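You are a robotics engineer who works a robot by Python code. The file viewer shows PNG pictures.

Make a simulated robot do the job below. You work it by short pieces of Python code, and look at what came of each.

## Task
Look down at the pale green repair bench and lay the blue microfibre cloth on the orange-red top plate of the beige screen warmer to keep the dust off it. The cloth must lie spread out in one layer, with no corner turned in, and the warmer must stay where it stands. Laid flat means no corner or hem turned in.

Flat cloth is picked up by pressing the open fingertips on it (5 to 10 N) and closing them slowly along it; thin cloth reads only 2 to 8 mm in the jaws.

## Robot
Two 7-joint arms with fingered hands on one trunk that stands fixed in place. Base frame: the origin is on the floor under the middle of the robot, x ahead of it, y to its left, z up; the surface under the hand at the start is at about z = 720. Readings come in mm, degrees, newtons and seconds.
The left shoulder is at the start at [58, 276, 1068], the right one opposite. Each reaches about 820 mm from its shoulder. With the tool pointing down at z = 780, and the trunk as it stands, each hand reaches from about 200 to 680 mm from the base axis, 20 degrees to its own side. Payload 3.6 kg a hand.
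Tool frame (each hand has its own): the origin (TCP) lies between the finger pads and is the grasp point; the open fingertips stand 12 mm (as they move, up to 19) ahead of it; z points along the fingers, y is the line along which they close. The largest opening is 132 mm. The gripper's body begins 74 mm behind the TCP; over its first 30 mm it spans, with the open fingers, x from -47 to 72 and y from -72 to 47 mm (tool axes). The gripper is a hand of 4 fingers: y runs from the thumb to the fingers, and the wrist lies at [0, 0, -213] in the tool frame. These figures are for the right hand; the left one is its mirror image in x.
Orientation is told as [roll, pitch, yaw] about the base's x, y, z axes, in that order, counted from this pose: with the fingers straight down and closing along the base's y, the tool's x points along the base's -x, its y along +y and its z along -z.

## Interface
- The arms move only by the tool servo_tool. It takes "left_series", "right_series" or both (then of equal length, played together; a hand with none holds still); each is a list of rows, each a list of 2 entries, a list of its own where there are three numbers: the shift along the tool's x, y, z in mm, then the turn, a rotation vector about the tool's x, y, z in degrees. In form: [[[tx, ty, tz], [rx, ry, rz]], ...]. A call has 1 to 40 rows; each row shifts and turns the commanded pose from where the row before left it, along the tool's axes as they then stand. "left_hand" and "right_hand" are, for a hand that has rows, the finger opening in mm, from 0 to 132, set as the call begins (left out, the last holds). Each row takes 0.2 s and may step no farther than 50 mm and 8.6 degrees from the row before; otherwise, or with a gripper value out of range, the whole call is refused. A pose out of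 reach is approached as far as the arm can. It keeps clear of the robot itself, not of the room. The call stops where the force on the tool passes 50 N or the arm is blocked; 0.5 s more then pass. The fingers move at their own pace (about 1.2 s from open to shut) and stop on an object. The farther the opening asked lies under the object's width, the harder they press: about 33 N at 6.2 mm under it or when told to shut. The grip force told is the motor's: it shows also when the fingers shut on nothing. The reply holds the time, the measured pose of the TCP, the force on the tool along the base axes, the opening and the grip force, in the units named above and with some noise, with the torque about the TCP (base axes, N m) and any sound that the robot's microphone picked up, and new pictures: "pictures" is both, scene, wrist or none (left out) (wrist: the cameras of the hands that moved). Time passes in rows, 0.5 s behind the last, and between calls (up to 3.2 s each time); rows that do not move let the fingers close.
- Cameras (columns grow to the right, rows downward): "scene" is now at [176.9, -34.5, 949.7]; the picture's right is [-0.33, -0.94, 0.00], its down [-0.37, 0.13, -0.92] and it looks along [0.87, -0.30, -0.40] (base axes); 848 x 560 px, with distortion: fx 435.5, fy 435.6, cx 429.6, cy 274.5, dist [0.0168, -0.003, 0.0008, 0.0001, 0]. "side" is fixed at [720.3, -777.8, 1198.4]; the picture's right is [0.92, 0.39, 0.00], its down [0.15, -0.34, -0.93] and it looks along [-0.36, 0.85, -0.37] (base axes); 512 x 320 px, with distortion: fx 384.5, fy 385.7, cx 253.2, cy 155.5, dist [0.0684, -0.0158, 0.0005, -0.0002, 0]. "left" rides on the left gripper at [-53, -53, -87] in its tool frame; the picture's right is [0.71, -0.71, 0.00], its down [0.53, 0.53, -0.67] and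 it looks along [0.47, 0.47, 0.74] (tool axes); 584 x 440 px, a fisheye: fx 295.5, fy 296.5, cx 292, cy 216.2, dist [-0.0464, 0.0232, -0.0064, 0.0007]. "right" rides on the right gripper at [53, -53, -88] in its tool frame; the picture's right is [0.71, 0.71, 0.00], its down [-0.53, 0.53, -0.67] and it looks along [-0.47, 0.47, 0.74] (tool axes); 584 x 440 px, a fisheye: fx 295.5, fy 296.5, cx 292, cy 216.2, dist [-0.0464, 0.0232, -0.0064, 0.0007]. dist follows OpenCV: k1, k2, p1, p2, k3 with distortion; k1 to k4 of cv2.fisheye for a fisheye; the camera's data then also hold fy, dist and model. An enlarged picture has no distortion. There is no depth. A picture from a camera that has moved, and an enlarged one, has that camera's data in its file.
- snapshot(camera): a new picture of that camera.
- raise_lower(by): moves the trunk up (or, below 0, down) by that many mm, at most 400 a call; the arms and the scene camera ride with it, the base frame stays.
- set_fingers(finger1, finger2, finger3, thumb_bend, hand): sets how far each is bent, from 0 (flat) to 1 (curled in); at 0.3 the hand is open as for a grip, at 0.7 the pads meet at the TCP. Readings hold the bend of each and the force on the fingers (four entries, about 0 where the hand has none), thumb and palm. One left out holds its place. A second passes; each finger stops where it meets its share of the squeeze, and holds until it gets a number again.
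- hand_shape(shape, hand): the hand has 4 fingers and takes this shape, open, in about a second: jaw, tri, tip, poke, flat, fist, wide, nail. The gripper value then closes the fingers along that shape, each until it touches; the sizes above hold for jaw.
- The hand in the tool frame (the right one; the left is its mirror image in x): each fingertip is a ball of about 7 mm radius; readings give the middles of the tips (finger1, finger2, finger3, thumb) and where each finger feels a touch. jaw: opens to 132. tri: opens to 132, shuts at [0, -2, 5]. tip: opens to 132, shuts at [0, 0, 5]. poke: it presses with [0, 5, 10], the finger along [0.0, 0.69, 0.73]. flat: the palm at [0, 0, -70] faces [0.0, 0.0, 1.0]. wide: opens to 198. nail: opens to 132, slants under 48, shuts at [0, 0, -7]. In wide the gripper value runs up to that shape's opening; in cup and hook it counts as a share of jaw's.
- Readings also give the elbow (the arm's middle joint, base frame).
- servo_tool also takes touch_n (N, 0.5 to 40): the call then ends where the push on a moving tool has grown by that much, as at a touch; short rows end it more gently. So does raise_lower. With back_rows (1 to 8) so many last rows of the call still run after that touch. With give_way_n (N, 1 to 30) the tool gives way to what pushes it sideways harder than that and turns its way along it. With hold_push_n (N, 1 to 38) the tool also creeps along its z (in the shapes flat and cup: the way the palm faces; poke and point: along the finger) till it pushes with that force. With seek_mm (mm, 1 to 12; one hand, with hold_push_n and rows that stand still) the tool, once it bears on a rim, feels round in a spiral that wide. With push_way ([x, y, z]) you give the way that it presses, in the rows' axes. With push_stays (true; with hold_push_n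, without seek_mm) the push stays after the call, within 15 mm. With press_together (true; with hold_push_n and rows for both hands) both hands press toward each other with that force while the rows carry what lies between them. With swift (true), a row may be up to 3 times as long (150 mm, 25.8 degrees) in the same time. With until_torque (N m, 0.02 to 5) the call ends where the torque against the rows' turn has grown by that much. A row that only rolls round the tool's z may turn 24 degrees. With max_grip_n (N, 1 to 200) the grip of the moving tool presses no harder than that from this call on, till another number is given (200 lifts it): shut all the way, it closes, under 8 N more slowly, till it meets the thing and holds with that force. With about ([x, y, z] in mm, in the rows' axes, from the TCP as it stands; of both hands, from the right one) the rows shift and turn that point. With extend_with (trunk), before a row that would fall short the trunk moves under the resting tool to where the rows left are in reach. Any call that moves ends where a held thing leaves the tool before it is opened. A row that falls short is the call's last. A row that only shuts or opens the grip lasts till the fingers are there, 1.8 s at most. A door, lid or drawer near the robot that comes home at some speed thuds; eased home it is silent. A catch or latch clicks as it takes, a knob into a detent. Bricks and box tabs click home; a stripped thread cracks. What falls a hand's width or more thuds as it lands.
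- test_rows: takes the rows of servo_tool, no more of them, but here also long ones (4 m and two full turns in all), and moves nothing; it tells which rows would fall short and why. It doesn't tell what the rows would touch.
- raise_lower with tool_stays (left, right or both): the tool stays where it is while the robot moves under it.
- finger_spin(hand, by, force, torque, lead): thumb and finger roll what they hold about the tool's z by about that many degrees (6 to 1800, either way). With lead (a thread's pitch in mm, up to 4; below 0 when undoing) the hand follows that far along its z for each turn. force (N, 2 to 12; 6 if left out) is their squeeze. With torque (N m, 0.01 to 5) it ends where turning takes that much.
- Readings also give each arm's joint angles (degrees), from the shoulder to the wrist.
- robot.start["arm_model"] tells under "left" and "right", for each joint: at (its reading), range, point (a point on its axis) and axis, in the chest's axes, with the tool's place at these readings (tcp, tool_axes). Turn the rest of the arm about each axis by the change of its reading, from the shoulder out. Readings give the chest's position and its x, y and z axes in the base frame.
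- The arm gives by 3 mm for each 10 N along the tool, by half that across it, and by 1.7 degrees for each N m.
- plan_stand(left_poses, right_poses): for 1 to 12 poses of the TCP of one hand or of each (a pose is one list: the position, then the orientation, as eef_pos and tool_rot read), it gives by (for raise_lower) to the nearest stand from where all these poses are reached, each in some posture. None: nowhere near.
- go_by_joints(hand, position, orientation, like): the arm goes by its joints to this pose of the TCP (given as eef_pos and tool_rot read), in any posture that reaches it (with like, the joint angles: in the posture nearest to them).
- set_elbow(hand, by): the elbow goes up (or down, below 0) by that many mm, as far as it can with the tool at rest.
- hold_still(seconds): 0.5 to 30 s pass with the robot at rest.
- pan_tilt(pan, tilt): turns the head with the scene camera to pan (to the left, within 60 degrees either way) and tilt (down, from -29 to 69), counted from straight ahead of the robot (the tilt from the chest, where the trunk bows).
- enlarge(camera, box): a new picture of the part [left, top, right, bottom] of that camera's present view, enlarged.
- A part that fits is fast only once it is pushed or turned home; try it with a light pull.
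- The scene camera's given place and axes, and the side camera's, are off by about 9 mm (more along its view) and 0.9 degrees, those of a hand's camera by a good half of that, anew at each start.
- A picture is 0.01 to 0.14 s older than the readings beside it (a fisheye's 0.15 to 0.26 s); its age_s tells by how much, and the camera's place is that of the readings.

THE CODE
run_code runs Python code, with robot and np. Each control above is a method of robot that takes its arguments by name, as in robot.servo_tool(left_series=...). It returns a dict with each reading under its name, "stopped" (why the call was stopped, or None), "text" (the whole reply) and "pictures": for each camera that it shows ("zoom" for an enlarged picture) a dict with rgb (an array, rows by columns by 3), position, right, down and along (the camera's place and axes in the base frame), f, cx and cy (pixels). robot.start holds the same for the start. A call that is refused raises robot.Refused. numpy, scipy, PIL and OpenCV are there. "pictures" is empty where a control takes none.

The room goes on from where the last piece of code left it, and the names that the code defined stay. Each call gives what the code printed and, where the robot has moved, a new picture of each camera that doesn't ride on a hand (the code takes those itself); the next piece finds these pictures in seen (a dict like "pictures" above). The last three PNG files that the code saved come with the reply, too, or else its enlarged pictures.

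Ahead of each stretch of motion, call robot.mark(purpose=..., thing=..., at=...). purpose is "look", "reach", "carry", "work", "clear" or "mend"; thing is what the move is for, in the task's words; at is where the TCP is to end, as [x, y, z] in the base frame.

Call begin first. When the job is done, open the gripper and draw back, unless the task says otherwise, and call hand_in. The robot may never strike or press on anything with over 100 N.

Request:
begin()

```text
The code runs in /workdir/runs/start0.
time_s: 0.0
left_eef_pos: [470.0, 158.4, 1026.4]
left_tool_rot: [0.0, 0.1, 0.0]
left_wrist_force: [-0.5, -0.6, 0.2]
left_wrist_torque: [0.0, -0.01, 0.01]
left_grip_width: 131.8
left_grip_force: 0.1
left_shape: jaw
left_bend: [0.3, 0.3, 0.3, 0.3]
left_finger forces: [0.1, 0.0, 0.1, 0.1, 0.0, 0.0]
left_fingertips: [[-72.8, 0.2, 5.2], [0.0, 72.9, 5.1], [73.3, 0.0, 5.4], [-0.5, -74.0, 4.8]]
left_joint angles: [96.9, 48.4, -55.2, 91.3, -78.1, 110.5, -22.7]
left_elbow: [335.1, 397.0, 1135.8]
right_eef_pos: [411.4, -225.7, 1020.1]
right_tool_rot: [0.1, 0.1, 0.0]
right_wrist_force: [0.5, -0.5, -0.4]
right_wrist_torque: [0.04, -0.02, -0.03]
right_grip_width: 132.2
right_grip_force: 0.1
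right_shape: jaw
right_bend: [0.3, 0.3, 0.3, 0.3]
right_finger forces: [0.0, 0.0, 0.0, 0.0, 0.0, 0.1]
right_fingertips: [[71.4, 1.0, 5.6], [0.2, 72.4, 4.6], [-72.4, -0.3, 4.9], [0.2, -73.0, 4.8]]
right_joint angles: [85.8, 59.4, -42.5, 109.2, 105.5, -115.2, -17.3]
right_elbow: [305.5, -461.8, 1105.8]
trunk travel left (down, up): [-325.0, 351.0]
chest position: [17.1, -0.8, 1047.9]
chest axes: [[0.9969, -0.0002, -0.0789], [0.0002, 1.0, 0.0], [0.0789, 0.0, 0.9969]]
head pan, tilt: [-19.3, 23.2]
at 0 s; pictures: scene, side
```

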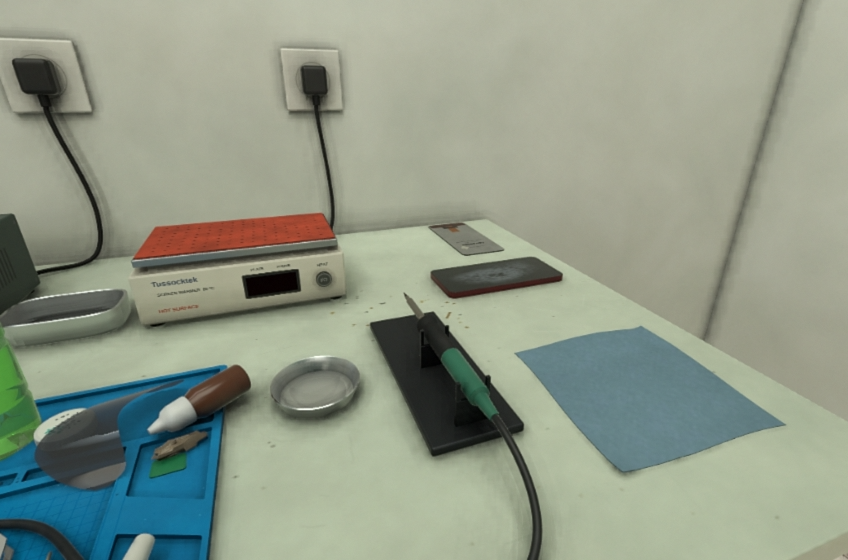

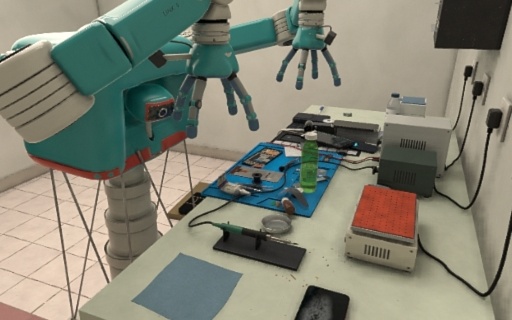

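```python
import pickle, cv2
from PIL import Image
print(robot.start.keys())
for k,v in robot.start['pictures'].items():
    print(k,{a:b for a,b in v.items() if a!='rgb'})
print(robot.start['arm_model'])
z1=robot.enlarge(camera='scene',box=[490,300,810,500])
z2=robot.enlarge(camera='scene',box=[110,180,370,350])
for z in (z1,z2):
    print({a:(b if a!='rgb' else b.shape) for a,b in z['pictures']['zoom'].items()})
```

```text
dict_keys(['stopped', 'text', 'time_s', 'left_eef_pos', 'left_tool_rot', 'left_wrist_force', 'left_wrist_torque', 'left_grip_width', 'left_grip_force', 'left_shape', 'left_bend', 'left_finger forces', 'left_fingertips', 'left_joint angles', 'left_elbow', 'right_eef_pos', 'right_tool_rot', 'right_wrist_force', 'right_wrist_torque', 'right_grip_width', 'right_grip_force', 'right_shape', 'right_bend', 'right_finger forces', 'right_fingertips', 'right_joint angles', 'right_elbow', 'trunk travel left (down, up)', 'chest position', 'chest axes', 'head pan, tilt', 'pictures', 'arm_model'])
scene {'position': array([176.9, -34.5, 949.7]), 'right': array([-3.309e-01, -9.437e-01,  3.000e-04]), 'down': array([-0.373 ,  0.1305, -0.9186]), 'along': array([ 0.8668, -0.3041, -0.3951]), 'f': 435.5, 'cx': 429.6, 'cy': 274.5, 'fy': 435.6, 'dist': array([ 0.0168, -0.003 ,  0.0008,  0.0001,  0.    ]), 'model': 'radial', 'age_s': 0.016}
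right {'position': array([ 357. , -279.9, 1108.4]), 'right': array([-7.069e-01,  7.073e-01,  2.000e-04]), 'down': array([0.5266, 0.5262, 0.6678]), 'along': array([ 0.4722,  0.4721, -0.7444]), 'f': 295.5, 'cx': 292.0, 'cy': 216.2, 'fy': 296.5, 'dist': array([-0.0464,  0.0232, -0.0064,  0.0007]), 'model': 'fisheye', 'age_s': 0.199}
left {'position': array([ 523.4,  106.5, 1113.3]), 'right': array([-7.076e-01, -7.066e-01, -7.000e-04]), 'down': array([-0.5257,  0.5258,  0.6687]), 'along': array([-0.4721,  0.4736, -0.7435]), 'f': 295.5, 'cx': 292.0, 'cy': 216.2, 'fy': 296.5, 'dist': array([-0.0464,  0.0232, -0.0064,  0.0007]), 'model': 'fisheye', 'age_s': 0.245}
side {'position': array([ 720.3, -777.8, 1198.4]), 'right': array([0.92  , 0.3919, 0.    ]), 'down': array([ 0.1457, -0.3421, -0.9283]), 'along': array([-0.3638,  0.8541, -0.3718]), 'f': 384.5, 'cx': 253.2, 'cy': 155.5, 'fy': 385.7, 'dist': array([ 0.0684, -0.0158,  0.0005, -0.0002,  0.    ]), 'model': 'radial', 'age_s': 0.082}
{'left': {'at': [96.91, 48.39, -55.2, 91.33, -78.13, 110.46, -22.74], 'range': [[-66.0, 170.0], [-23.0, 147.0], [-147.0, 147.0], [2.0, 144.0], [-164.0, 164.0], [-115.0, 115.0], [-172.0, 172.0]], 'point': [[18.8, 214.6, 1.4], [38.7, 276.0, 23.0], [118.2, 319.4, 46.6], [313.9, 396.0, 112.8], [369.6, 329.3, 155.2], [434.9, 160.1, 229.0], [439.2, 160.1, 174.2]], 'axis': [[0.0003, -0.9553, -0.2955], [-0.1213, -0.2934, 0.9483], [-0.8489, -0.4645, -0.2523], [0.3932, -0.236, -0.8886], [-0.3334, 0.8641, -0.377], [0.9194, 0.3865, 0.0727], [-0.0788, 0.0, 0.9969]], 'slides': [False, False, False, False, False, False, False], 'tcp': [451.7, 160.1, 16.8], 'tool_axes': [[-0.9969, 0.0, -0.0788], [0.0, 1.0, 0.0], [0.0788, 0.0, -0.9969]]}, 'right': {'at': [85.76, 59.38, -42.49, 109.24, 105.49, -115.21, -17.34],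 'range': [[-66.0, 170.0], [-23.0, 147.0], [-147.0, 147.0], [2.0, 144.0], [-164.0, 164.0], [-115.0, 115.0], [-172.0, 172.0]], 'point': [[18.8, -214.6, 1.4], [38.8, -277.1, 19.2], [108.0, -338.7, 33.0], [284.1, -462.3, 80.3], [330.9, -394.2, 130.5], [376.9, -225.0, 217.7], [381.2, -225.1, 162.9]], 'axis': [[-0.0003, -0.9553, 0.2955], [-0.073, -0.2947, -0.9528], [0.7388, -0.6577, 0.1469], [-0.4448, -0.3121, 0.8395], [0.2347, 0.864, 0.4455], [0.9517, -0.2975, 0.0756], [0.079, -0.0004, -0.9969]], 'slides': [False, False, False, False, False, False, False], 'tcp': [393.7, -225.1, 5.5], 'tool_axes': [[-0.9969, -0.0005, -0.079], [-0.0005, 1.0, -0.0005], [0.079, -0.0004, -0.9969]]}}
{'position': array([176.9, -34.5, 949.7]), 'right': array([-3.309e-01, -9.437e-01,  3.000e-04]), 'down': array([-0.373 ,  0.1305, -0.9186]), 'along': array([ 0.8668, -0.3041, -0.3951]), 'f': 1168.1, 'cx': -161.1, 'cy': -51.4, 'age_s': 0.016, 'rgb': (565, 848, 3)}
{'position': array([176.9, -34.5, 949.7]), 'right': array([-3.309e-01, -9.437e-01,  3.000e-04]), 'down': array([-0.373 ,  0.1305, -0.9186]), 'along': array([ 0.8668, -0.3041, -0.3951]), 'f': 1433.6, 'cx': 1043.9, 'cy': 313.9, 'age_s': 0.016, 'rgb': (565, 848, 3)}
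at 0 s; pictures: 002_zoom.png, 003_zoom.png
```

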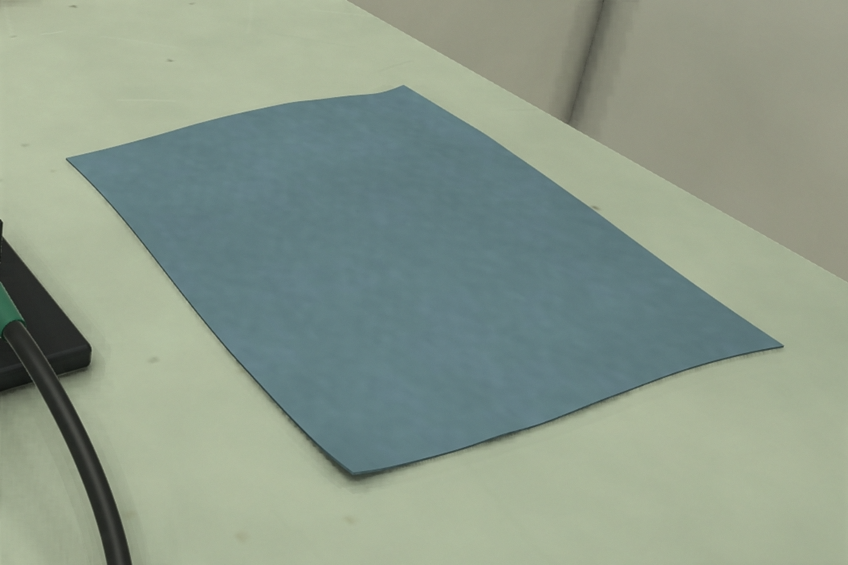

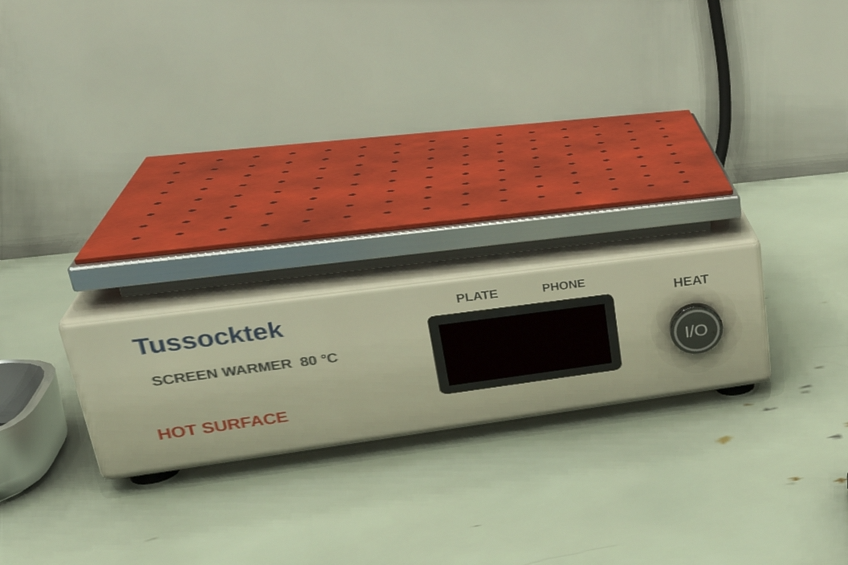

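```python
z3=robot.enlarge(camera='side',box=[120,235,260,320])
z4=robot.enlarge(camera='side',box=[325,170,445,285])
s=robot.snapshot(camera='right')
R0=s['pictures']['right']
for i,z in enumerate((z3,z4)):
    print({a:(b if a!='rgb' else b.shape) for a,b in z['pictures']['zoom'].items()})
    Image.fromarray(z['pictures']['zoom']['rgb']).save(f'a{i}.png')
Image.fromarray(R0['rgb']).resize((1168,880),Image.LANCZOS).save('r0.png')
```

```text
{'position': array([ 720.3, -777.8, 1198.4]), 'right': array([0.92  , 0.3919, 0.    ]), 'down': array([ 0.1457, -0.3421, -0.9283]), 'along': array([-0.3638,  0.8541, -0.3718]), 'f': 1421.0, 'cx': 486.9, 'cy': -284.3, 'age_s': 0.082, 'rgb': (320, 512, 3)}
{'position': array([ 720.3, -777.8, 1198.4]), 'right': array([0.92  , 0.3919, 0.    ]), 'down': array([ 0.1457, -0.3421, -0.9283]), 'along': array([-0.3638,  0.8541, -0.3718]), 'f': 1083.0, 'cx': -110.3, 'cy': -40.2, 'age_s': 0.082, 'rgb': (320, 512, 3)}
at 0 s; pictures: a0.png, a1.png, r0.png
```

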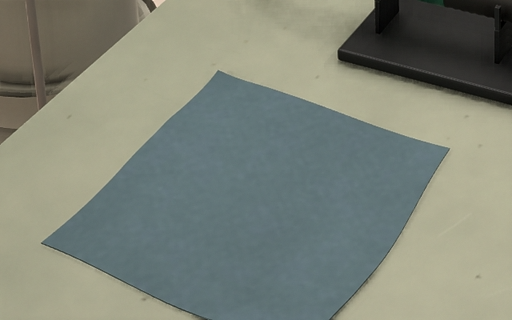

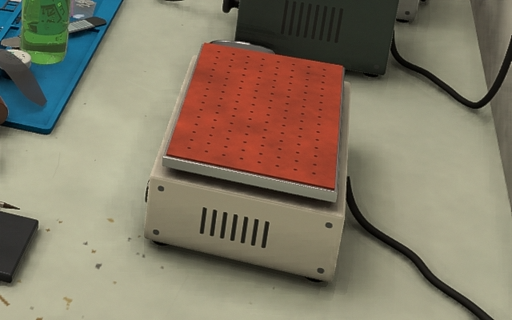

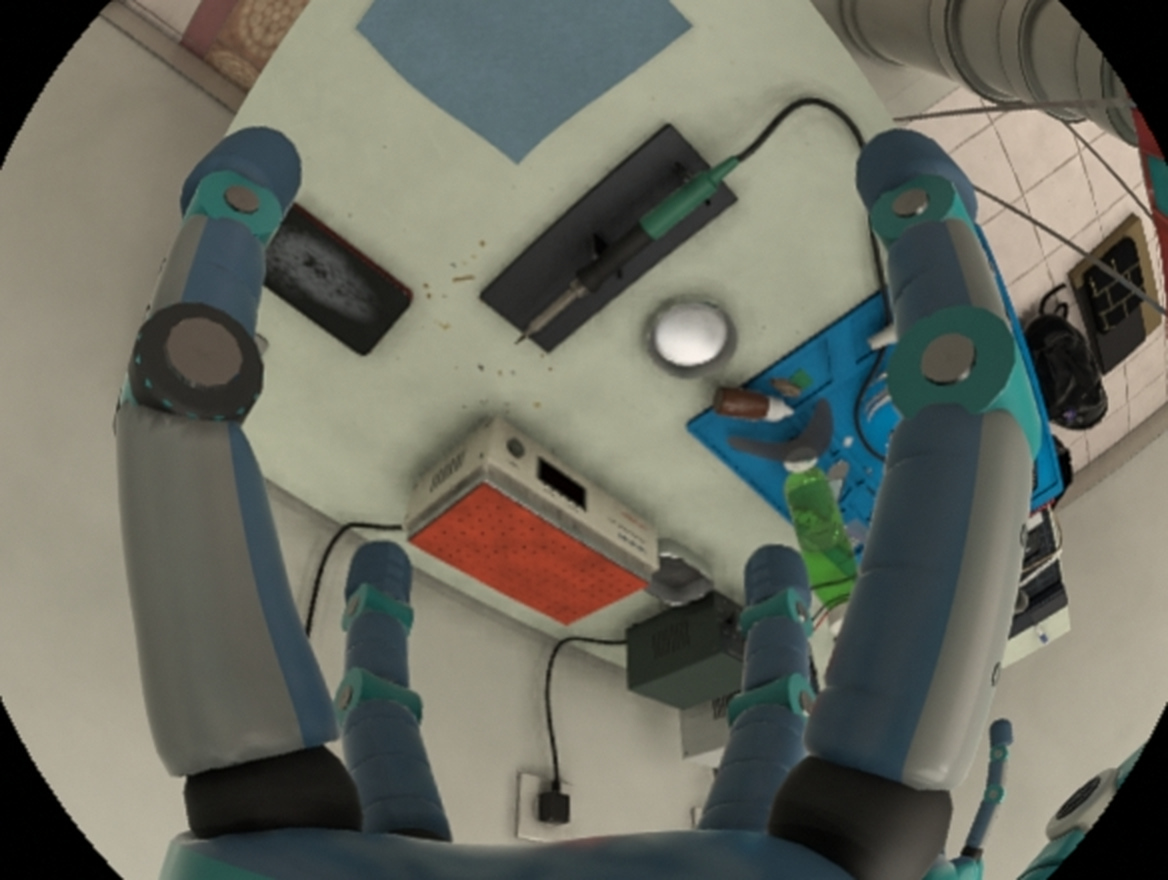

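```python
def ray(P,u,v):
    m=P.get('model')
    K=np.array([[P['f'],0,P['cx']],[0,P.get('fy',P['f']),P['cy']],[0,0,1.]])
    pt=np.array([[[u,v]]],float)
    if m=='fisheye':
        x,y=cv2.fisheye.undistortPoints(pt,K,np.array(P['dist'],float).reshape(4,1)).ravel()
    elif m=='radial':
        x,y=cv2.undistortPoints(pt,K,np.array(P['dist'],float)).ravel()
    else:
        x,y=(u-P['cx'])/P['f'],(v-P['cy'])/P['f']
    d=x*P['right']+y*P['down']+P['along']
    return np.array(P['position'],float),d/np.linalg.norm(d)
def onz(P,u,v,z):
    o,d=ray(P,u,v); return o+d*(z-o[2])/d[2]
def tri(obs):
    A=np.zeros((3,3));b=np.zeros(3);rs=[]
    for P,u,v in obs:
        o,d=ray(P,u,v);M=np.eye(3)-np.outer(d,d);A+=M;b+=M@o;rs.append((o,M))
    p=np.linalg.solve(A,b)
    return p.round(1),[round(float(np.linalg.norm(M@(p-o))),1) for o,M in rs]
def proj(P,p):
    p=np.atleast_2d(np.array(p,float))-P['position']
    c=np.stack([p@P['right'],p@P['down'],p@P['along']],1)
    K=np.array([[P['f'],0,P['cx']],[0,P.get('fy',P['f']),P['cy']],[0,0,1.]])
    m=P.get('model')
    if m=='fisheye':
        uv,_=cv2.fisheye.projectPoints(c.reshape(-1,1,3),np.zeros(3),np.zeros(3),K,np.array(P['dist'],float).reshape(4,1))
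    elif m=='radial':
        uv,_=cv2.projectPoints(c.reshape(-1,1,3),np.zeros(3),np.zeros(3),K,np.array(P['dist'],float))
    else:
        uv,_=cv2.projectPoints(c.reshape(-1,1,3),np.zeros(3),np.zeros(3),K,None)
    return uv.reshape(-1,2)
Z1,Z2,Z3,Z4=[z['pictures']['zoom'] for z in (z1,z2,z3,z4)]
print('cloth')
print('far-left',tri([(Z1,66,158),(Z3,450,148),(R0,259,81)]))
print('near-left',tri([(Z1,355,474),(Z3,218,70),(R0,346,13)]))
print('near-right',tri([(Z1,784,346),(Z3,41,243)]))
print('far-right',tri([(Z1,404,85),(R0,178,13)]))
for n,(u,v) in dict(fl=(66,158),nl=(355,474),nr=(784,346),fr=(404,85)).items(): print(n,onz(Z1,u,v,721))
for n,(u,v) in dict(fl=(450,148),nl=(218,70),nr=(41,243)).items(): print('side',n,onz(Z3,u,v,721))
for n,(u,v) in dict(fl=(259,81),nl=(346,13),fr=(178,13)).items(): print('hand',n,onz(R0,u,v,721))
print('plate')
print('near-left',tri([(Z2,75,262),(Z4,203,43),(R0,323.5,292)]))
print('near-right',tri([(Z2,733,191),(Z4,166,153),(R0,241.5,241.5)]))
print('far-right',tri([(Z2,689,110),(Z4,335,188),(R0,205,268.5)]))
print('far-left',tri([(Z2,147,157),(Z4,343,65),(R0,284.5,312)]))
```

```text
cloth
far-left (array([ 469.6, -230.5,  718.2]), [10.4, 3.7, 6.8])
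near-left (array([ 323.5, -224. ,  722.1]), [9.2, 3.7, 7.1])
near-right (array([ 326.4, -372.1,  719.8]), [5.9, 5.9])
far-right (array([ 466.8, -376.7,  723.7]), [10.9, 10.9])
fl [ 477.46718087 -224.16368584  721.        ]
nl [ 333.34668039 -221.94268066  721.        ]
nr [ 329.55737169 -365.32256737  721.        ]
fr [ 478.88943257 -373.93931661  721.        ]
side fl [ 469.73435427 -237.90605189  721.        ]
side nl [ 323.37301668 -228.07715251  721.        ]
side nr [ 321.44578299 -375.10978808  721.        ]
hand fl [ 463.50838082 -235.41051255  721.        ]
hand nl [ 316.50785345 -225.52904047  721.        ]
hand fr [ 459.2110262  -384.47969104  721.        ]
plate
near-left (array([644.8,  99.9, 793.1]), [6.0, 8.6, 6.2])
near-right (array([646.9, -95. , 793. ]), [7.6, 6.9, 5.2])
far-right (array([757. , -94.3, 791.9]), [9.3, 5.7, 6.6])
far-left (array([755.5, 101.9, 793.1]), [6.0, 7.6, 5.0])
at 0 s; pictures: none, as the robot has not moved
```

```python
def ps(**k):
    try:
        r=robot.plan_stand(**k); return r['text'].replace('\n',' | ')[:400]
    except Exception as e: return 'ERR '+str(e)
for pitch in (0,-10,-20,-30,-45):
    print('R plate centre',pitch,ps(right_poses=[[701,3,800,0,pitch,0]]))
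print('R cloth',ps(right_poses=[[396,-301,730,0,0,45]]))
print('L corner',ps(left_poses=[[345,-245,730,0,0,0]]))
print('R front',ps(right_poses=[[650,-55,805,0,0,0]]))
print('R rear',ps(right_poses=[[775,-55,920,0,-30,0]]))
import os,importlib.util
print(os.cpu_count(),[m for m in ('numba','torch','jax','matplotlib') if importlib.util.find_spec(m)])
```

```text
R plate centre 0 by: None
R plate centre -10 by: None
R plate centre -20 by: None
R plate centre -30 by: None
R plate centre -45 by: -200.0
R cloth by: 0.0
L corner by: None
R front by: None
R rear by: None
2 []
at 0 s; pictures: scene, side
```

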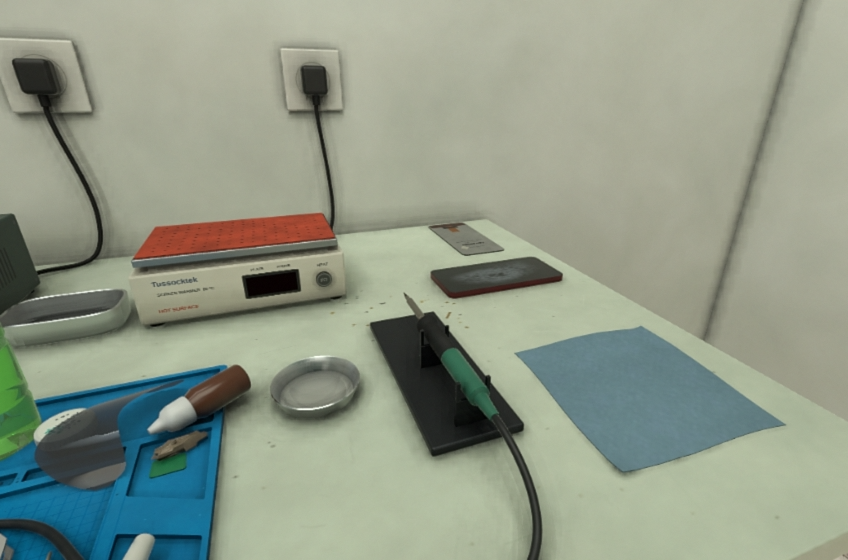

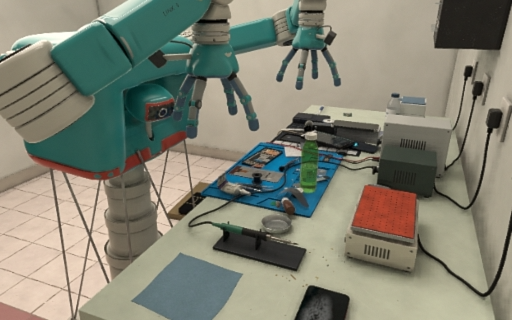

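```python
from scipy.spatial.transform import Rotation as Rot
B0=np.diag([-1.,1,-1])
def R_of(rpy): return Rot.from_euler('xyz',rpy,degrees=True).as_matrix()@B0
def rpy_of(R): return Rot.from_matrix(R@B0.T).as_euler('xyz',degrees=True)
def tiltR(tilt,az,spin):
    # fingers lean by tilt toward azimuth az; spin = yaw before leaning
    a=np.radians(az); ax=np.array([np.sin(a),-np.cos(a),0])
    return Rot.from_rotvec(ax*np.radians(tilt)).as_matrix()@R_of([0,0,spin])
def pose(p,R): return [float(x) for x in p]+[float(x) for x in rpy_of(R)]
def by(hand,poses):
    r=robot.plan_stand(**{hand+'_poses':poses}); return r.get('by')
print(tiltR(30,20,0)[:,2])
for name,h,p,az in [('Rcentre','right',(701,3,800),23),('Rfront','right',(650,0,805),25),('Rfront-55','right',(650,-55,805),20),('Rrear-55','right',(775,-55,900),17),('Rrear0','right',(775,0,900),21),('Rright','right',(701,-60,800),18),('Lcorner','left',(345,-245,730),-61),('Lfront','left',(650,58,805),-20)]:
    print(name,[(t,by(h,[pose(p,tiltR(t,az,az))])) for t in (0,10,20,30,40,50,60,70,80)])
```

```text
[ 0.46984631  0.17101007 -0.8660254 ]
Rcentre [(0, None), (10, None), (20, None), (30, -200.0), (40, -200.0), (50, -200.0), (60, -200.0), (70, -200.0), (80, -200.0)]
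Rfront [(0, None), (10, None), (20, -100.0), (30, -200.0), (40, -200.0), (50, -100.0), (60, -100.0), (70, -100.0), (80, -100.0)]
Rfront-55 [(0, None), (10, None), (20, -100.0), (30, -200.0), (40, -100.0), (50, 0.0), (60, 0.0), (70, 0.0), (80, 0.0)]
Rrear-55 [(0, None), (10, None), (20, None), (30, None), (40, None), (50, None), (60, -200.0), (70, -200.0), (80, -200.0)]
Rrear0 [(0, None), (10, None), (20, None), (30, None), (40, None), (50, None), (60, -200.0), (70, -200.0), (80, -200.0)]
Rright [(0, None), (10, None), (20, None), (30, -200.0), (40, -200.0), (50, -200.0), (60, -100.0), (70, -100.0), (80, -100.0)]
Lcorner [(0, None), (10, None), (20, None), (30, None), (40, -100.0), (50, 0.0), (60, 0.0), (70, 0.0), (80, -100.0)]
Lfront [(0, None), (10, None), (20, -200.0), (30, -200.0), (40, -100.0), (50, 0.0), (60, 0.0), (70, 0.0), (80, 0.0)]
at 0 s; pictures: scene, side
```

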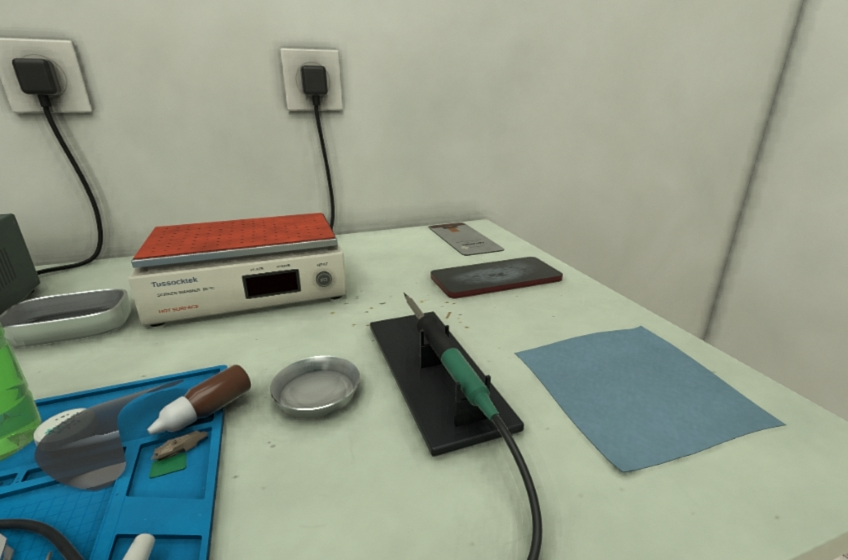

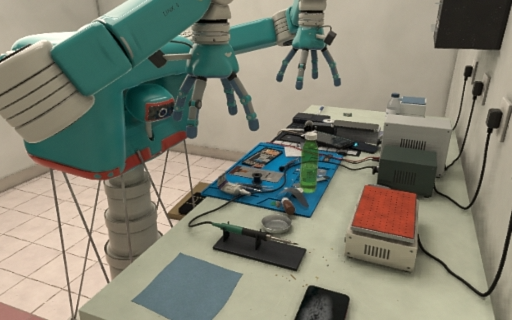

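```python
st=robot.start
def cur(h,r=None):
    r=r or st
    return np.array(r[h+'_eef_pos'],float),R_of(r[h+'_tool_rot'])
def row(p0,R0_,p1,R1):
    return [[float(x) for x in R0_.T@(np.array(p1)-p0)],[float(x) for x in Rot.from_matrix(R0_.T@R1).as_rotvec(degrees=True)]]
def rows_of(p,R,poses):
    out=[]
    for p1,R1 in poses:
        p1=np.array(p1,float); out.append(row(p,R,p1,R1)); p,R=p1,R1
    return out
def test(h,poses,r=None):
    p,R=cur(h,r)
    t=robot.test_rows(**{h+'_series':rows_of(p,R,poses)})
    return t
t=test('right',[((701,3,820),tiltR(45,23,23))]); print({k:v for k,v in t.items() if k!='pictures'})
for tl in (25,35,55,70):
    print(tl,test('right',[((701,3,820),tiltR(tl,23,23))])['text'])
for tl in (60,75,90):
    print('rear',tl,test('right',[((775,0,900),tiltR(tl,23,23))])['text'])
for tl in (0,10,20,30):
    print('Lc',tl,test('left',[((400,0,950),tiltR(tl,-60,-30)),((345,-245,730),tiltR(tl,-60,-60))])['text'])
```

```text
{'stopped': None, 'text': 'every row is in reach\nright fingertips at the last pose, as now bent (base frame): [[657.0, -15.0, 767.0], [675.0, 71.0, 818.0], [750.0, 25.0, 869.0], [732.0, -62.0, 818.0]]', 'every row is in reach': '', 'right fingertips at the last pose, as now bent (base frame)': [[657.0, -15.0, 767.0], [675.0, 71.0, 818.0], [750.0, 25.0, 869.0], [732.0, -62.0, 818.0]]}
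25 right hand would fall short: row 1 (row 1: the arm is stretched; short by 13.0 mm and 1.0 degrees; the last pose is in reach with the trunk moved by -50.0 mm; with extend_with the robot looks for a place from which the rows are in reach)
right fingertips at the last pose, as now bent (base frame): [[642.0, -21.0, 787.0], [674.0, 70.0, 817.0], [762.0, 30.0, 848.0], [731.0, -63.0, 817.0]]
35 every row is in reach
right fingertips at the last pose, as now bent (base frame): [[649.0, -19.0, 776.0], [675.0, 71.0, 817.0], [757.0, 28.0, 859.0], [731.0, -63.0, 818.0]]
55 every row is in reach
right fingertips at the last pose, as now bent (base frame): [[666.0, -11.0, 760.0], [676.0, 71.0, 819.0], [742.0, 21.0, 878.0], [733.0, -62.0, 819.0]]
70 every row is in reach
right fingertips at the last pose, as now bent (base frame): [[682.0, -5.0, 752.0], [676.0, 71.0, 820.0], [727.0, 15.0, 888.0], [733.0, -62.0, 820.0]]
rear 60 every row is in reach
right fingertips at the last pose, as now bent (base frame): [[745.0, -12.0, 837.0], [750.0, 68.0, 899.0], [811.0, 16.0, 962.0], [807.0, -65.0, 899.0]]
rear 75 every row is in reach
right fingertips at the last pose, as now bent (base frame): [[761.0, -5.0, 831.0], [750.0, 69.0, 900.0], [796.0, 10.0, 970.0], [807.0, -65.0, 901.0]]
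rear 90 every row is in reach
right fingertips at the last pose, as now bent (base frame): [[779.0, 2.0, 830.0], [751.0, 69.0, 901.0], [779.0, 3.0, 974.0], [807.0, -65.0, 902.0]]
Lc 0 left hand would fall short: row 2 (row 2: the arm would meet the other arm; short by 155.0 mm and 14.0 degrees; no clear posture reaches the last pose from here; with extend_with the robot looks for a place from which the rows are in reach)
left fingertips at the last pose, as now bent (base frame): [[381.0, -307.0, 727.0], [408.0, -207.0, 727.0], [308.0, -180.0, 727.0], [281.0, -280.0, 727.0]]
Lc 10 left hand would fall short: row 2 (row 2: the arm would meet the robot's body; short by 92.0 mm and 8.0 degrees; no clear posture reaches the last pose from here; it does with the tool turned by [-26.0, -15.0, 0.0] degrees about the base axes; with extend_with the robot looks for a place from which the rows are in reach)
left fingertips at the last pose, as now bent (base frame): [[381.0, -306.0, 740.0], [408.0, -208.0, 727.0], [309.0, -182.0, 714.0], [282.0, -281.0, 727.0]]
Lc 20 left hand would fall short: row 2 (row 2: the arm would meet the robot's body; short by 52.0 mm and 4.0 degrees; no clear posture reaches the last pose from here; it does with the tool turned by [-14.0, 3.0, -4.0] degrees about the base axes; with extend_with the robot looks for a place from which the rows are in reach)
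left fingertips at the last pose, as now bent (base frame): [[380.0, -304.0, 752.0], [409.0, -208.0, 727.0], [311.0, -185.0, 702.0], [282.0, -281.0, 727.0]]
Lc 30 left hand would fall short: row 2 (row 2: the arm would meet the robot's body; short by 19.0 mm and 2.0 degrees; the last pose is in reach with the trunk moved by -300.0 mm; with extend_with the robot looks for a place from which the rows are in reach)
left fingertips at the last pose, as now bent (base frame): [[377.0, -300.0, 764.0], [409.0, -209.0, 728.0], [314.0, -191.0, 691.0], [283.0, -282.0, 727.0]]
at 0 s; pictures: scene, side
```

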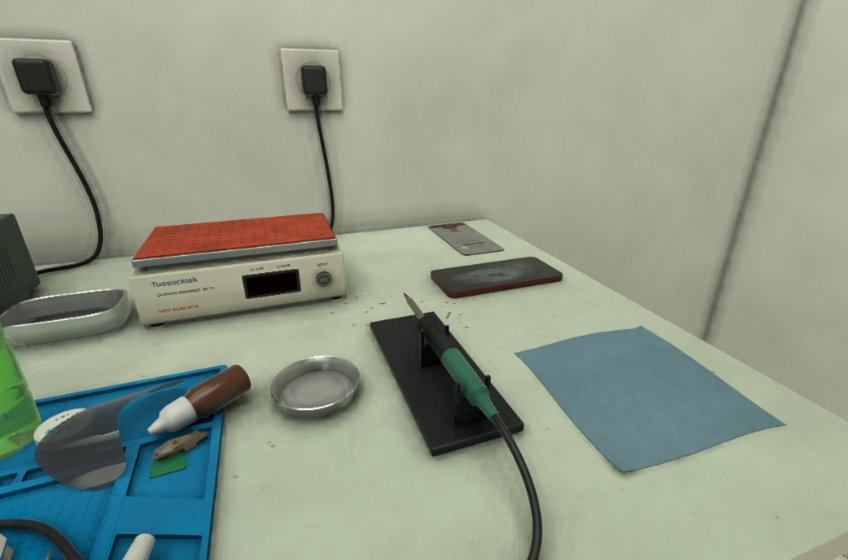

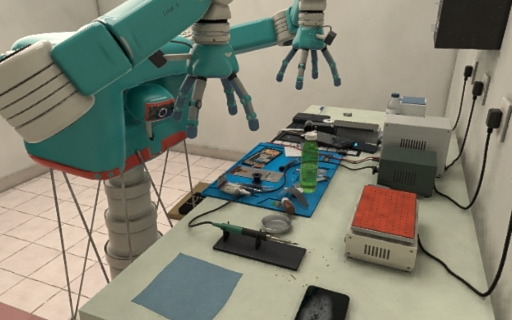

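```python
for p in [(701,3,805),(701,-30,805),(660,0,805),(701,-60,805)]:
  for tl in (0,8,15,20,25):
    print(p,tl,test('right',[(p,tiltR(tl,23,23))])['text'].split('\n')[0][30:260])
```

```text
(701, 3, 805) 0 ow 1 (row 1: the arm is stretched; short by 118.0 mm and 6.0 degrees; no clear posture reaches the last pose from here; with extend_with the robot looks for a place from which the rows are in reach)
(701, 3, 805) 8 ow 1 (row 1: the arm is stretched; short by 88.0 mm and 5.0 degrees; no clear posture reaches the last pose from here; with extend_with the robot looks for a place from which the rows are in reach)
(701, 3, 805) 15 ow 1 (row 1: the arm is stretched; short by 60.0 mm and 4.0 degrees; no clear posture reaches the last pose from here; it does with the tool turned by [12.0, -28.0, 0.0] degrees about the base axes; with extend_with the robot look
(701, 3, 805) 20 ow 1 (row 1: the arm is stretched; short by 37.0 mm and 3.0 degrees; the last pose is in reach with the trunk moved by -250.0 mm; with extend_with the robot looks for a place from which the rows are in reach)
(701, 3, 805) 25 ow 1 (row 1: the arm is stretched; short by 15.0 mm and 1.0 degrees; the last pose is in reach with the trunk moved by -50.0 mm; with extend_with the robot looks for a place from which the rows are in reach)
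(701, -30, 805) 0 ow 1 (row 1: the arm is stretched; short by 103.0 mm and 6.0 degrees; no clear posture reaches the last pose from here; with extend_with the robot looks for a place from which the rows are in reach)
(701, -30, 805) 8 ow 1 (row 1: the arm is stretched; short by 73.0 mm and 5.0 degrees; no clear posture reaches the last pose from here; with extend_with the robot looks for a place from which the rows are in reach)
(701, -30, 805) 15 ow 1 (row 1: the arm is stretched; short by 43.0 mm and 3.0 degrees; no clear posture reaches the last pose from here; it does with the tool turned by [12.0, -28.0, 0.0] degrees about the base axes; with extend_with the robot look
(701, -30, 805) 20 ow 1 (row 1: the arm is stretched; short by 21.0 mm and 1.0 degrees; the last pose is in reach with the trunk moved by -100.0 mm; with extend_with the robot looks for a place from which the rows are in reach)
(701, -30, 805) 25 
(660, 0, 805) 0 ow 1 (row 1: the arm is stretched; short by 73.0 mm and 4.0 degrees; no clear posture reaches the last pose from here; it does with the tool turned by [12.0, -28.0, 0.0] degrees about the base axes; with extend_with the robot look
(660, 0, 805) 8 ow 1 (row 1: the arm is stretched; short by 40.0 mm and 2.0 degrees; no clear posture reaches the last pose from here; it does with the tool turned by [12.0, -28.0, 0.0] degrees about the base axes; with extend_with the robot look
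(660, 0, 805) 15 ow 1 (row 1: the arm is stretched; short by 8.0 mm and 1.0 degrees; the last pose is in reach with the trunk moved by -50.0 mm; with extend_with the robot looks for a place from which the rows are in reach)
(660, 0, 805) 20 
(660, 0, 805) 25 
(701, -60, 805) 0 ow 1 (row 1: the arm is stretched; short by 91.0 mm and 5.0 degrees; no clear posture reaches the last pose from here; with extend_with the robot looks for a place from which the rows are in reach)
(701, -60, 805) 8 ow 1 (row 1: the arm is stretched; short by 61.0 mm and 4.0 degrees; no clear posture reaches the last pose from here; it does with the tool turned by [12.0, -28.0, 0.0] degrees about the base axes; with extend_with the robot look
(701, -60, 805) 15 ow 1 (row 1: the arm is stretched; short by 30.0 mm and 2.0 degrees; the last pose is in reach with the trunk moved by -150.0 mm; with extend_with the robot looks for a place from which the rows are in reach)
(701, -60, 805) 20 ow 1 (row 1: the arm is stretched; short by 7.0 mm and 0.0 degrees; the last pose is in reach with the trunk moved by -50.0 mm; with extend_with the robot looks for a place from which the rows are in reach)
(701, -60, 805) 25
at 0 s; pictures: scene, side
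```

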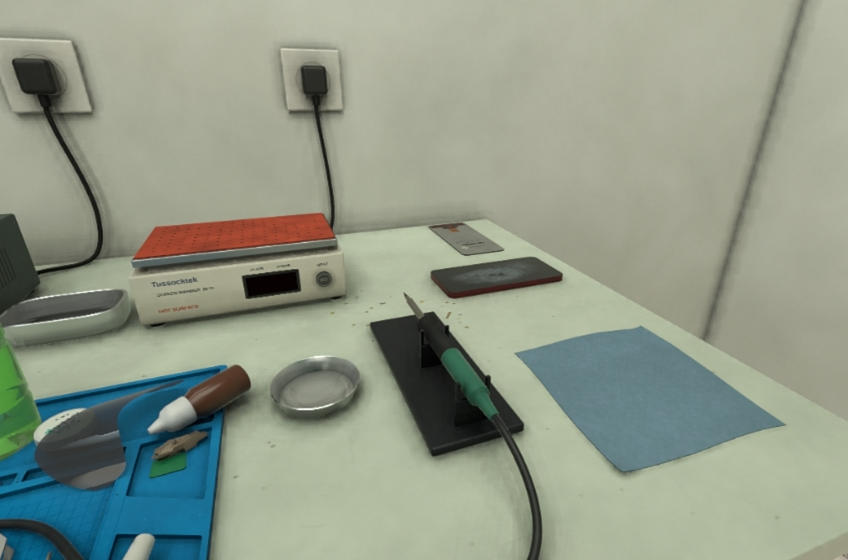

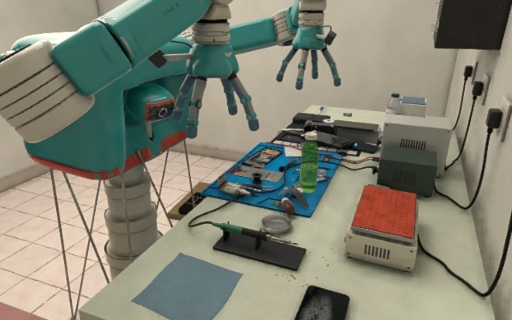

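```python
import shutil,time
print([ (c,shutil.which(c)) for c in ('gcc','cc','g++','clang','tcc')])
SC=st['pictures']['scene']; SD=st['pictures']['side']; L0=st['pictures']['left']
Image.fromarray(L0['rgb']).resize((1168,880),Image.LANCZOS).save('l0.png')
z5=robot.enlarge(camera='side',box=[190,110,350,280]); Z5=z5['pictures']['zoom']
Image.fromarray(Z5['rgb']).resize((1024,640),Image.LANCZOS).save('a2.png')
z6=robot.enlarge(camera='side',box=[160,0,290,140]); Z6=z6['pictures']['zoom']
Image.fromarray(Z6['rgb']).resize((1024,640),Image.LANCZOS).save('a3.png')
print('table back/right corner',onz(SC,484,218,720),'right edge',onz(SC,848,420,720),'front edge',onz(SD,80,309,720),onz(SD,180,221,720))
print('bottle base',onz(SD,308,190,720),'iron base',[onz(SC,u,v,728).round() for u,v in ((371,322),(431,450),(523,422))])
```

```text
[('gcc', None), ('cc', None), ('g++', None), ('clang', None), ('tcc', None)]
table back/right corner [ 904.33786929 -399.82769275  720.        ] right edge [ 319.03087251 -415.32696845  720.        ] front edge [ 255.34836406 -419.93985025  720.        ] [ 255.64061523 -124.4682295   720.        ]
bottle base [488.89281815 147.42609783 720.        ] iron base [array([ 567., -107.,  728.]), array([ 385., -108.,  728.]), array([ 388., -180.,  728.])]
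at 0 s; pictures: l0.png, a2.png, a3.png
```

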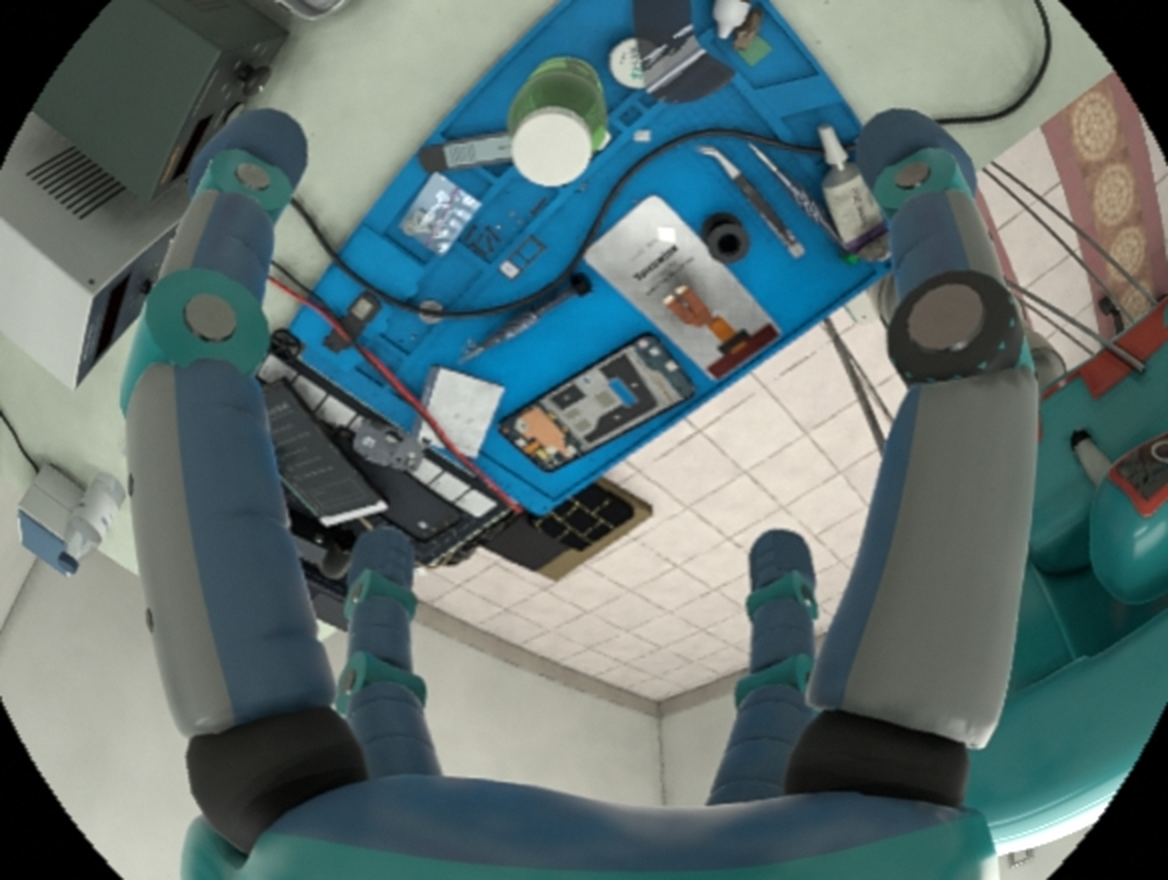

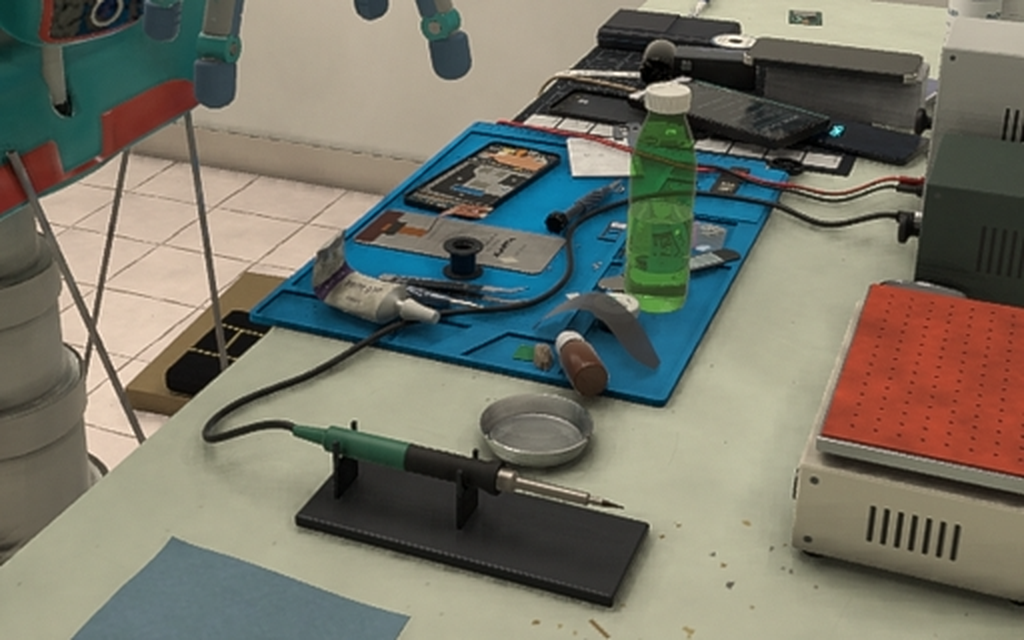

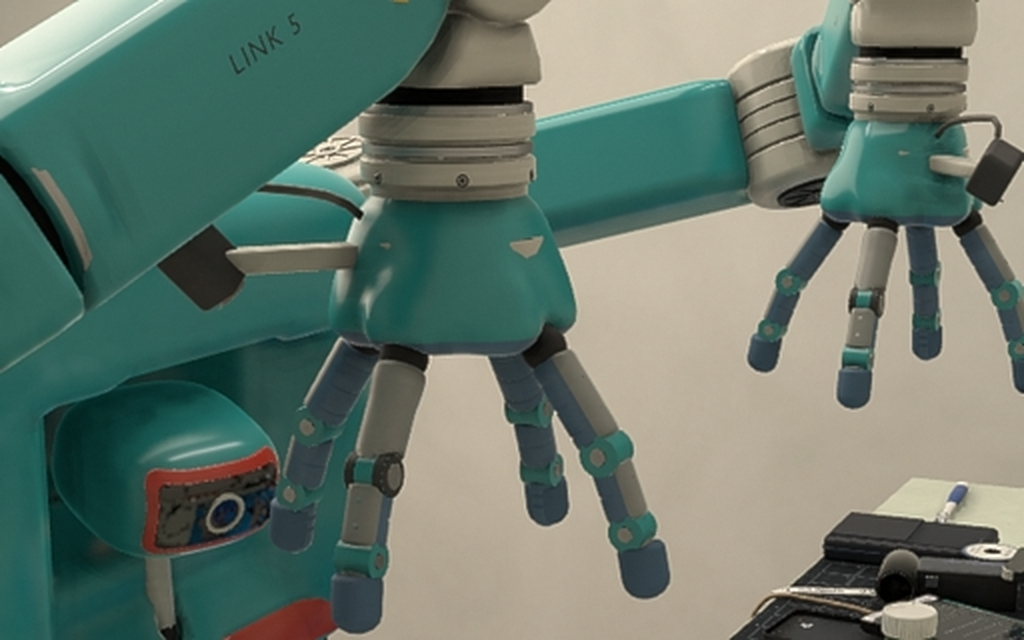

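```python
src=r'''
import numpy as np, scipy.sparse as sp
class Cloth:
    def __init__(s,n=13,L=0.147,c=0.02,mu=0.8,seed=0,alt=False,selfc=True):
        s.n=n;s.L=L;s.mu=mu;h=L/(n-1);s.h=h;s.selfc=selfc
        g=(np.arange(n)-(n-1)/2)*h
        X,Y=np.meshgrid(g,g,indexing='ij');s.uv=np.stack([X.ravel(),Y.ravel()],1)
        N=n*n;idx=np.arange(N).reshape(n,n);T=[]
        for i in range(n-1):
            for j in range(n-1):
                a,b,c_,d=idx[i,j],idx[i+1,j],idx[i+1,j+1],idx[i,j+1]
                if alt and (i+j)%2: T+=[(a,b,d),(b,c_,d)]
                else: T+=[(a,b,c_),(a,c_,d)]
        s.T=np.array(T);E={}
        for t in T:
            for k in range(3):
                e=tuple(sorted((t[k],t[(k+1)%3])));E.setdefault(e,[]).append(t[(k+2)%3])
        s.E=np.array(list(E));M=len(s.E)
        s.D=sp.csr_matrix((np.r_[np.ones(M),-np.ones(M)],(np.r_[np.arange(M),np.arange(M)],np.r_[s.E[:,0],s.E[:,1]])),shape=(M,N));s.DT=s.D.T.tocsr()
        s.l0=np.linalg.norm(s.D@s.uv,axis=1)
        Q=np.zeros((N,N))
        def cot(a,b): return a@b/abs(a[0]*b[1]-a[1]*b[0])
        for (i,j),o in E.items():
            if len(o)==2:
                x0,x1,x2,x3=s.uv[[i,j,o[0],o[1]]]
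                e0=x1-x0;c01=cot(e0,x2-x0);c02=cot(e0,x3-x0);c03=cot(-e0,x2-x1);c04=cot(-e0,x3-x1)
                K=np.array([c03+c04,c01+c02,-c01-c03,-c02-c04]);ii=[i,j,o[0],o[1]]
                Q[np.ix_(ii,ii)]+=np.outer(K,K)/(h*h)
        s.Q=sp.csr_matrix(Q*9.81*c**3/(h*h))
        s.k=np.where(s.l0>1.1*h,1.5e5,6e5)
        s.x=np.c_[s.uv,np.full(N,0.001)];s.v=np.zeros((N,3));s.rng=np.random.default_rng(seed)
        s.x[:,2]+=s.rng.random(N)*2e-4
        lam=np.linalg.eigvalsh(Q).max()*9.81*c**3/(h*h)
        s.dt=min(6e-4,1.2/np.sqrt(lam+6*6e5));s.boxes=[];s.floor=0.
        s.far=np.linalg.norm(s.uv[:,None]-s.uv[None],axis=2)>1.9*h;s.far=np.triu(s.far);s.cnt=0
        s.ed=np.linalg.norm(s.uv[:,None]-s.uv[None],axis=2)
    def step(s,pin=None,tgt=None):
        dt=s.dt;x=s.x;d=s.D@x;l=np.sqrt((d*d).sum(1));u=d/l[:,None]
        dv=s.D@s.v
        a=-s.DT@(u*(s.k*(l-s.l0)+60*(dv*u).sum(1))[:,None])-s.Q@(x+0.002*s.v*(dt>5e-4))-6*s.v
        a[:,2]-=9.81
        if s.selfc:
            if s.cnt%40==0:
                dd=((x[:,None]-x[None])**2).sum(2);s.pi,s.pj=np.nonzero(s.far&(dd<(0.8*s.h+0.008)**2))
            s.cnt+=1
            if len(s.pi):
                w=x[s.pi]-x[s.pj];l=np.sqrt((w*w).sum(1))+1e-9;pen=np.maximum(0.75*s.h-l,0)
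                f=w*(3e4*pen/l)[:,None];np.add.at(a,s.pi,f);np.add.at(a,s.pj,-f)
        v=s.v+dt*a
        s.contact(v,x[:,2]-s.floor-0.001,np.array([[0,0,1.]]))
        for (cen,half,r) in s.boxes:
            q=x-cen;e=np.maximum(np.abs(q)-(half-r),0);l=np.sqrt((e*e).sum(1))+1e-12
            s.contact(v,l-r-0.001,np.sign(q)*e/l[:,None])
        if pin is not None: v[pin]=(tgt-x[pin])/dt
        s.v=v;s.x=x+dt*v
    def contact(s,v,dist,nrm):
        vn=(v*nrm).sum(1);need=np.where(dist>0,-dist/s.dt,-0.1*dist/s.dt)-vn
        m=need>0
        if m.any():
            n=nrm[m] if len(nrm)>1 else nrm;J=need[m];vt=v[m]-vn[m,None]*n;t=np.sqrt((vt*vt).sum(1))+1e-12
            v[m]+=J[:,None]*n-vt*np.minimum(1,s.mu*J/t)[:,None]
    def run(s,T,pin=None,f=None):
        K=int(T/s.dt)
        if f is not None:
            ts=np.linspace(0,1,41);P=np.array([f(t) for t in ts])
        for i in range(K):
            if f is None: s.step()
            else:
                t=(i+1)/K*40;j=min(int(t),39);s.step(pin,P[j]+(P[j+1]-P[j])*(t-j))
    def near(s,u,v): return int(np.argmin(((s.uv-[u,v])**2).sum(1)))
    def normals(s):
        a,b,c=(s.x[s.T[:,k]] for k in range(3));n=np.cross(b-a,c-a);return n/np.linalg.norm(n,axis=1)[:,None]
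'''
open('clothsim.py','w').write(src)
import importlib,sys
sys.path.insert(0,'.')
import clothsim; importlib.reload(clothsim)
from clothsim import Cloth
from PIL import ImageDraw
def draw(x,T,view,cen,boxes=(),S=170,sc=650):
    im=Image.new('RGB',(S,S),'white');d=ImageDraw.Draw(im)
    ax={'top':np.array([[0,-1,0],[-1,0,0],[0,0,1.]]),'side':np.array([[1,0,0],[0,0,-1],[0,-1,0.]]),'front':np.array([[0,-1,0],[0,0,-1],[-1,0,0.]])}[view]
    for c,h,r in boxes:
        a=(ax@(c-h-cen))[:2]*sc+S/2;b=(ax@(c+h-cen))[:2]*sc+S/2
        d.rectangle([*np.minimum(a,b),*np.maximum(a,b)],fill=(240,170,140))
    p=(x-cen)@ax.T
    n=np.cross(x[T[:,1]]-x[T[:,0]],x[T[:,2]]-x[T[:,0]]);n/=np.linalg.norm(n,axis=1)[:,None];k=n@ax[2]
    for i in np.argsort(p[T][:,:,2].mean(1)):
        g=0.45+0.55*abs(k[i]);col=(int(90*g),int(150*g),int(240*g)) if k[i]>0 else (int(90*g),int(220*g),int(90*g))
        d.polygon([tuple(q) for q in p[T[i],:2]*sc+S/2],fill=col,outline=(40,60,90))
    return im
def sheet(rows,fn):
    S=rows[0][0].size[0];W=max(len(r) for r in rows)
    im=Image.new('RGB',(S*W,S*len(rows)),'white')
    for i,r in enumerate(rows):
        for j,q in enumerate(r): im.paste(q,(j*S,i*S))
    im.save(fn)
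def pinch(C,pts,gap=0.005,T=0.7):
    pin=np.array([C.near(*p) for p in pts]);a=C.x[pin].copy();m=a.mean(0)
    u=(a-m);u[:,2]=0;u/=np.linalg.norm(u,axis=1)[:,None];b=m+u*gap
    r=np.linalg.norm(C.uv-m[:2],axis=1);R=np.linalg.norm(a[0]-m)
    C.x[:,2]+=0.002*np.exp(-(r/R*1.3)**2)
    C.run(T,pin,lambda t:a+(b-a)*t)
    return pin,b-m,m
def move(C,pin,off,p0,p1,T,a0=0,a1=0):
    p0=np.array(p0);p1=np.array(p1)
    C.run(T,pin,lambda t:p0+(p1-p0)*t+Rot.from_euler('y',-(a0+(a1-a0)*t),degrees=True).apply(off));return p1
t0=time.time();rows=[];H={}
for c in (0.010,0.016,0.024,0.036):
    r=[]
    for name,pts in dict(S1=[(-0.061,0),(-0.037,0)],S2=[(-0.061,-0.012),(-0.061,0.012)],S3=[(-0.061,-0.061),(-0.049,-0.049)],S4=[(0,-0.024),(0,0.024)]).items():
        C=Cloth(c=c);pin,off,m=pinch(C,pts,T=0.4);p=move(C,pin,off,m,m+[0.03,0,0.22],1.0);move(C,pin,off,p,p,0.6)
        H[name,c]=(C,pin,off,p)
        r+=[draw(C.x,C.T,v,p-[0,0,0.07]) for v in ('top','side')]
    rows.append(r)
sheet(rows,'sim.png');print(time.time()-t0)
```

```text
21.87157154083252
at 0 s; pictures: sim.png
```

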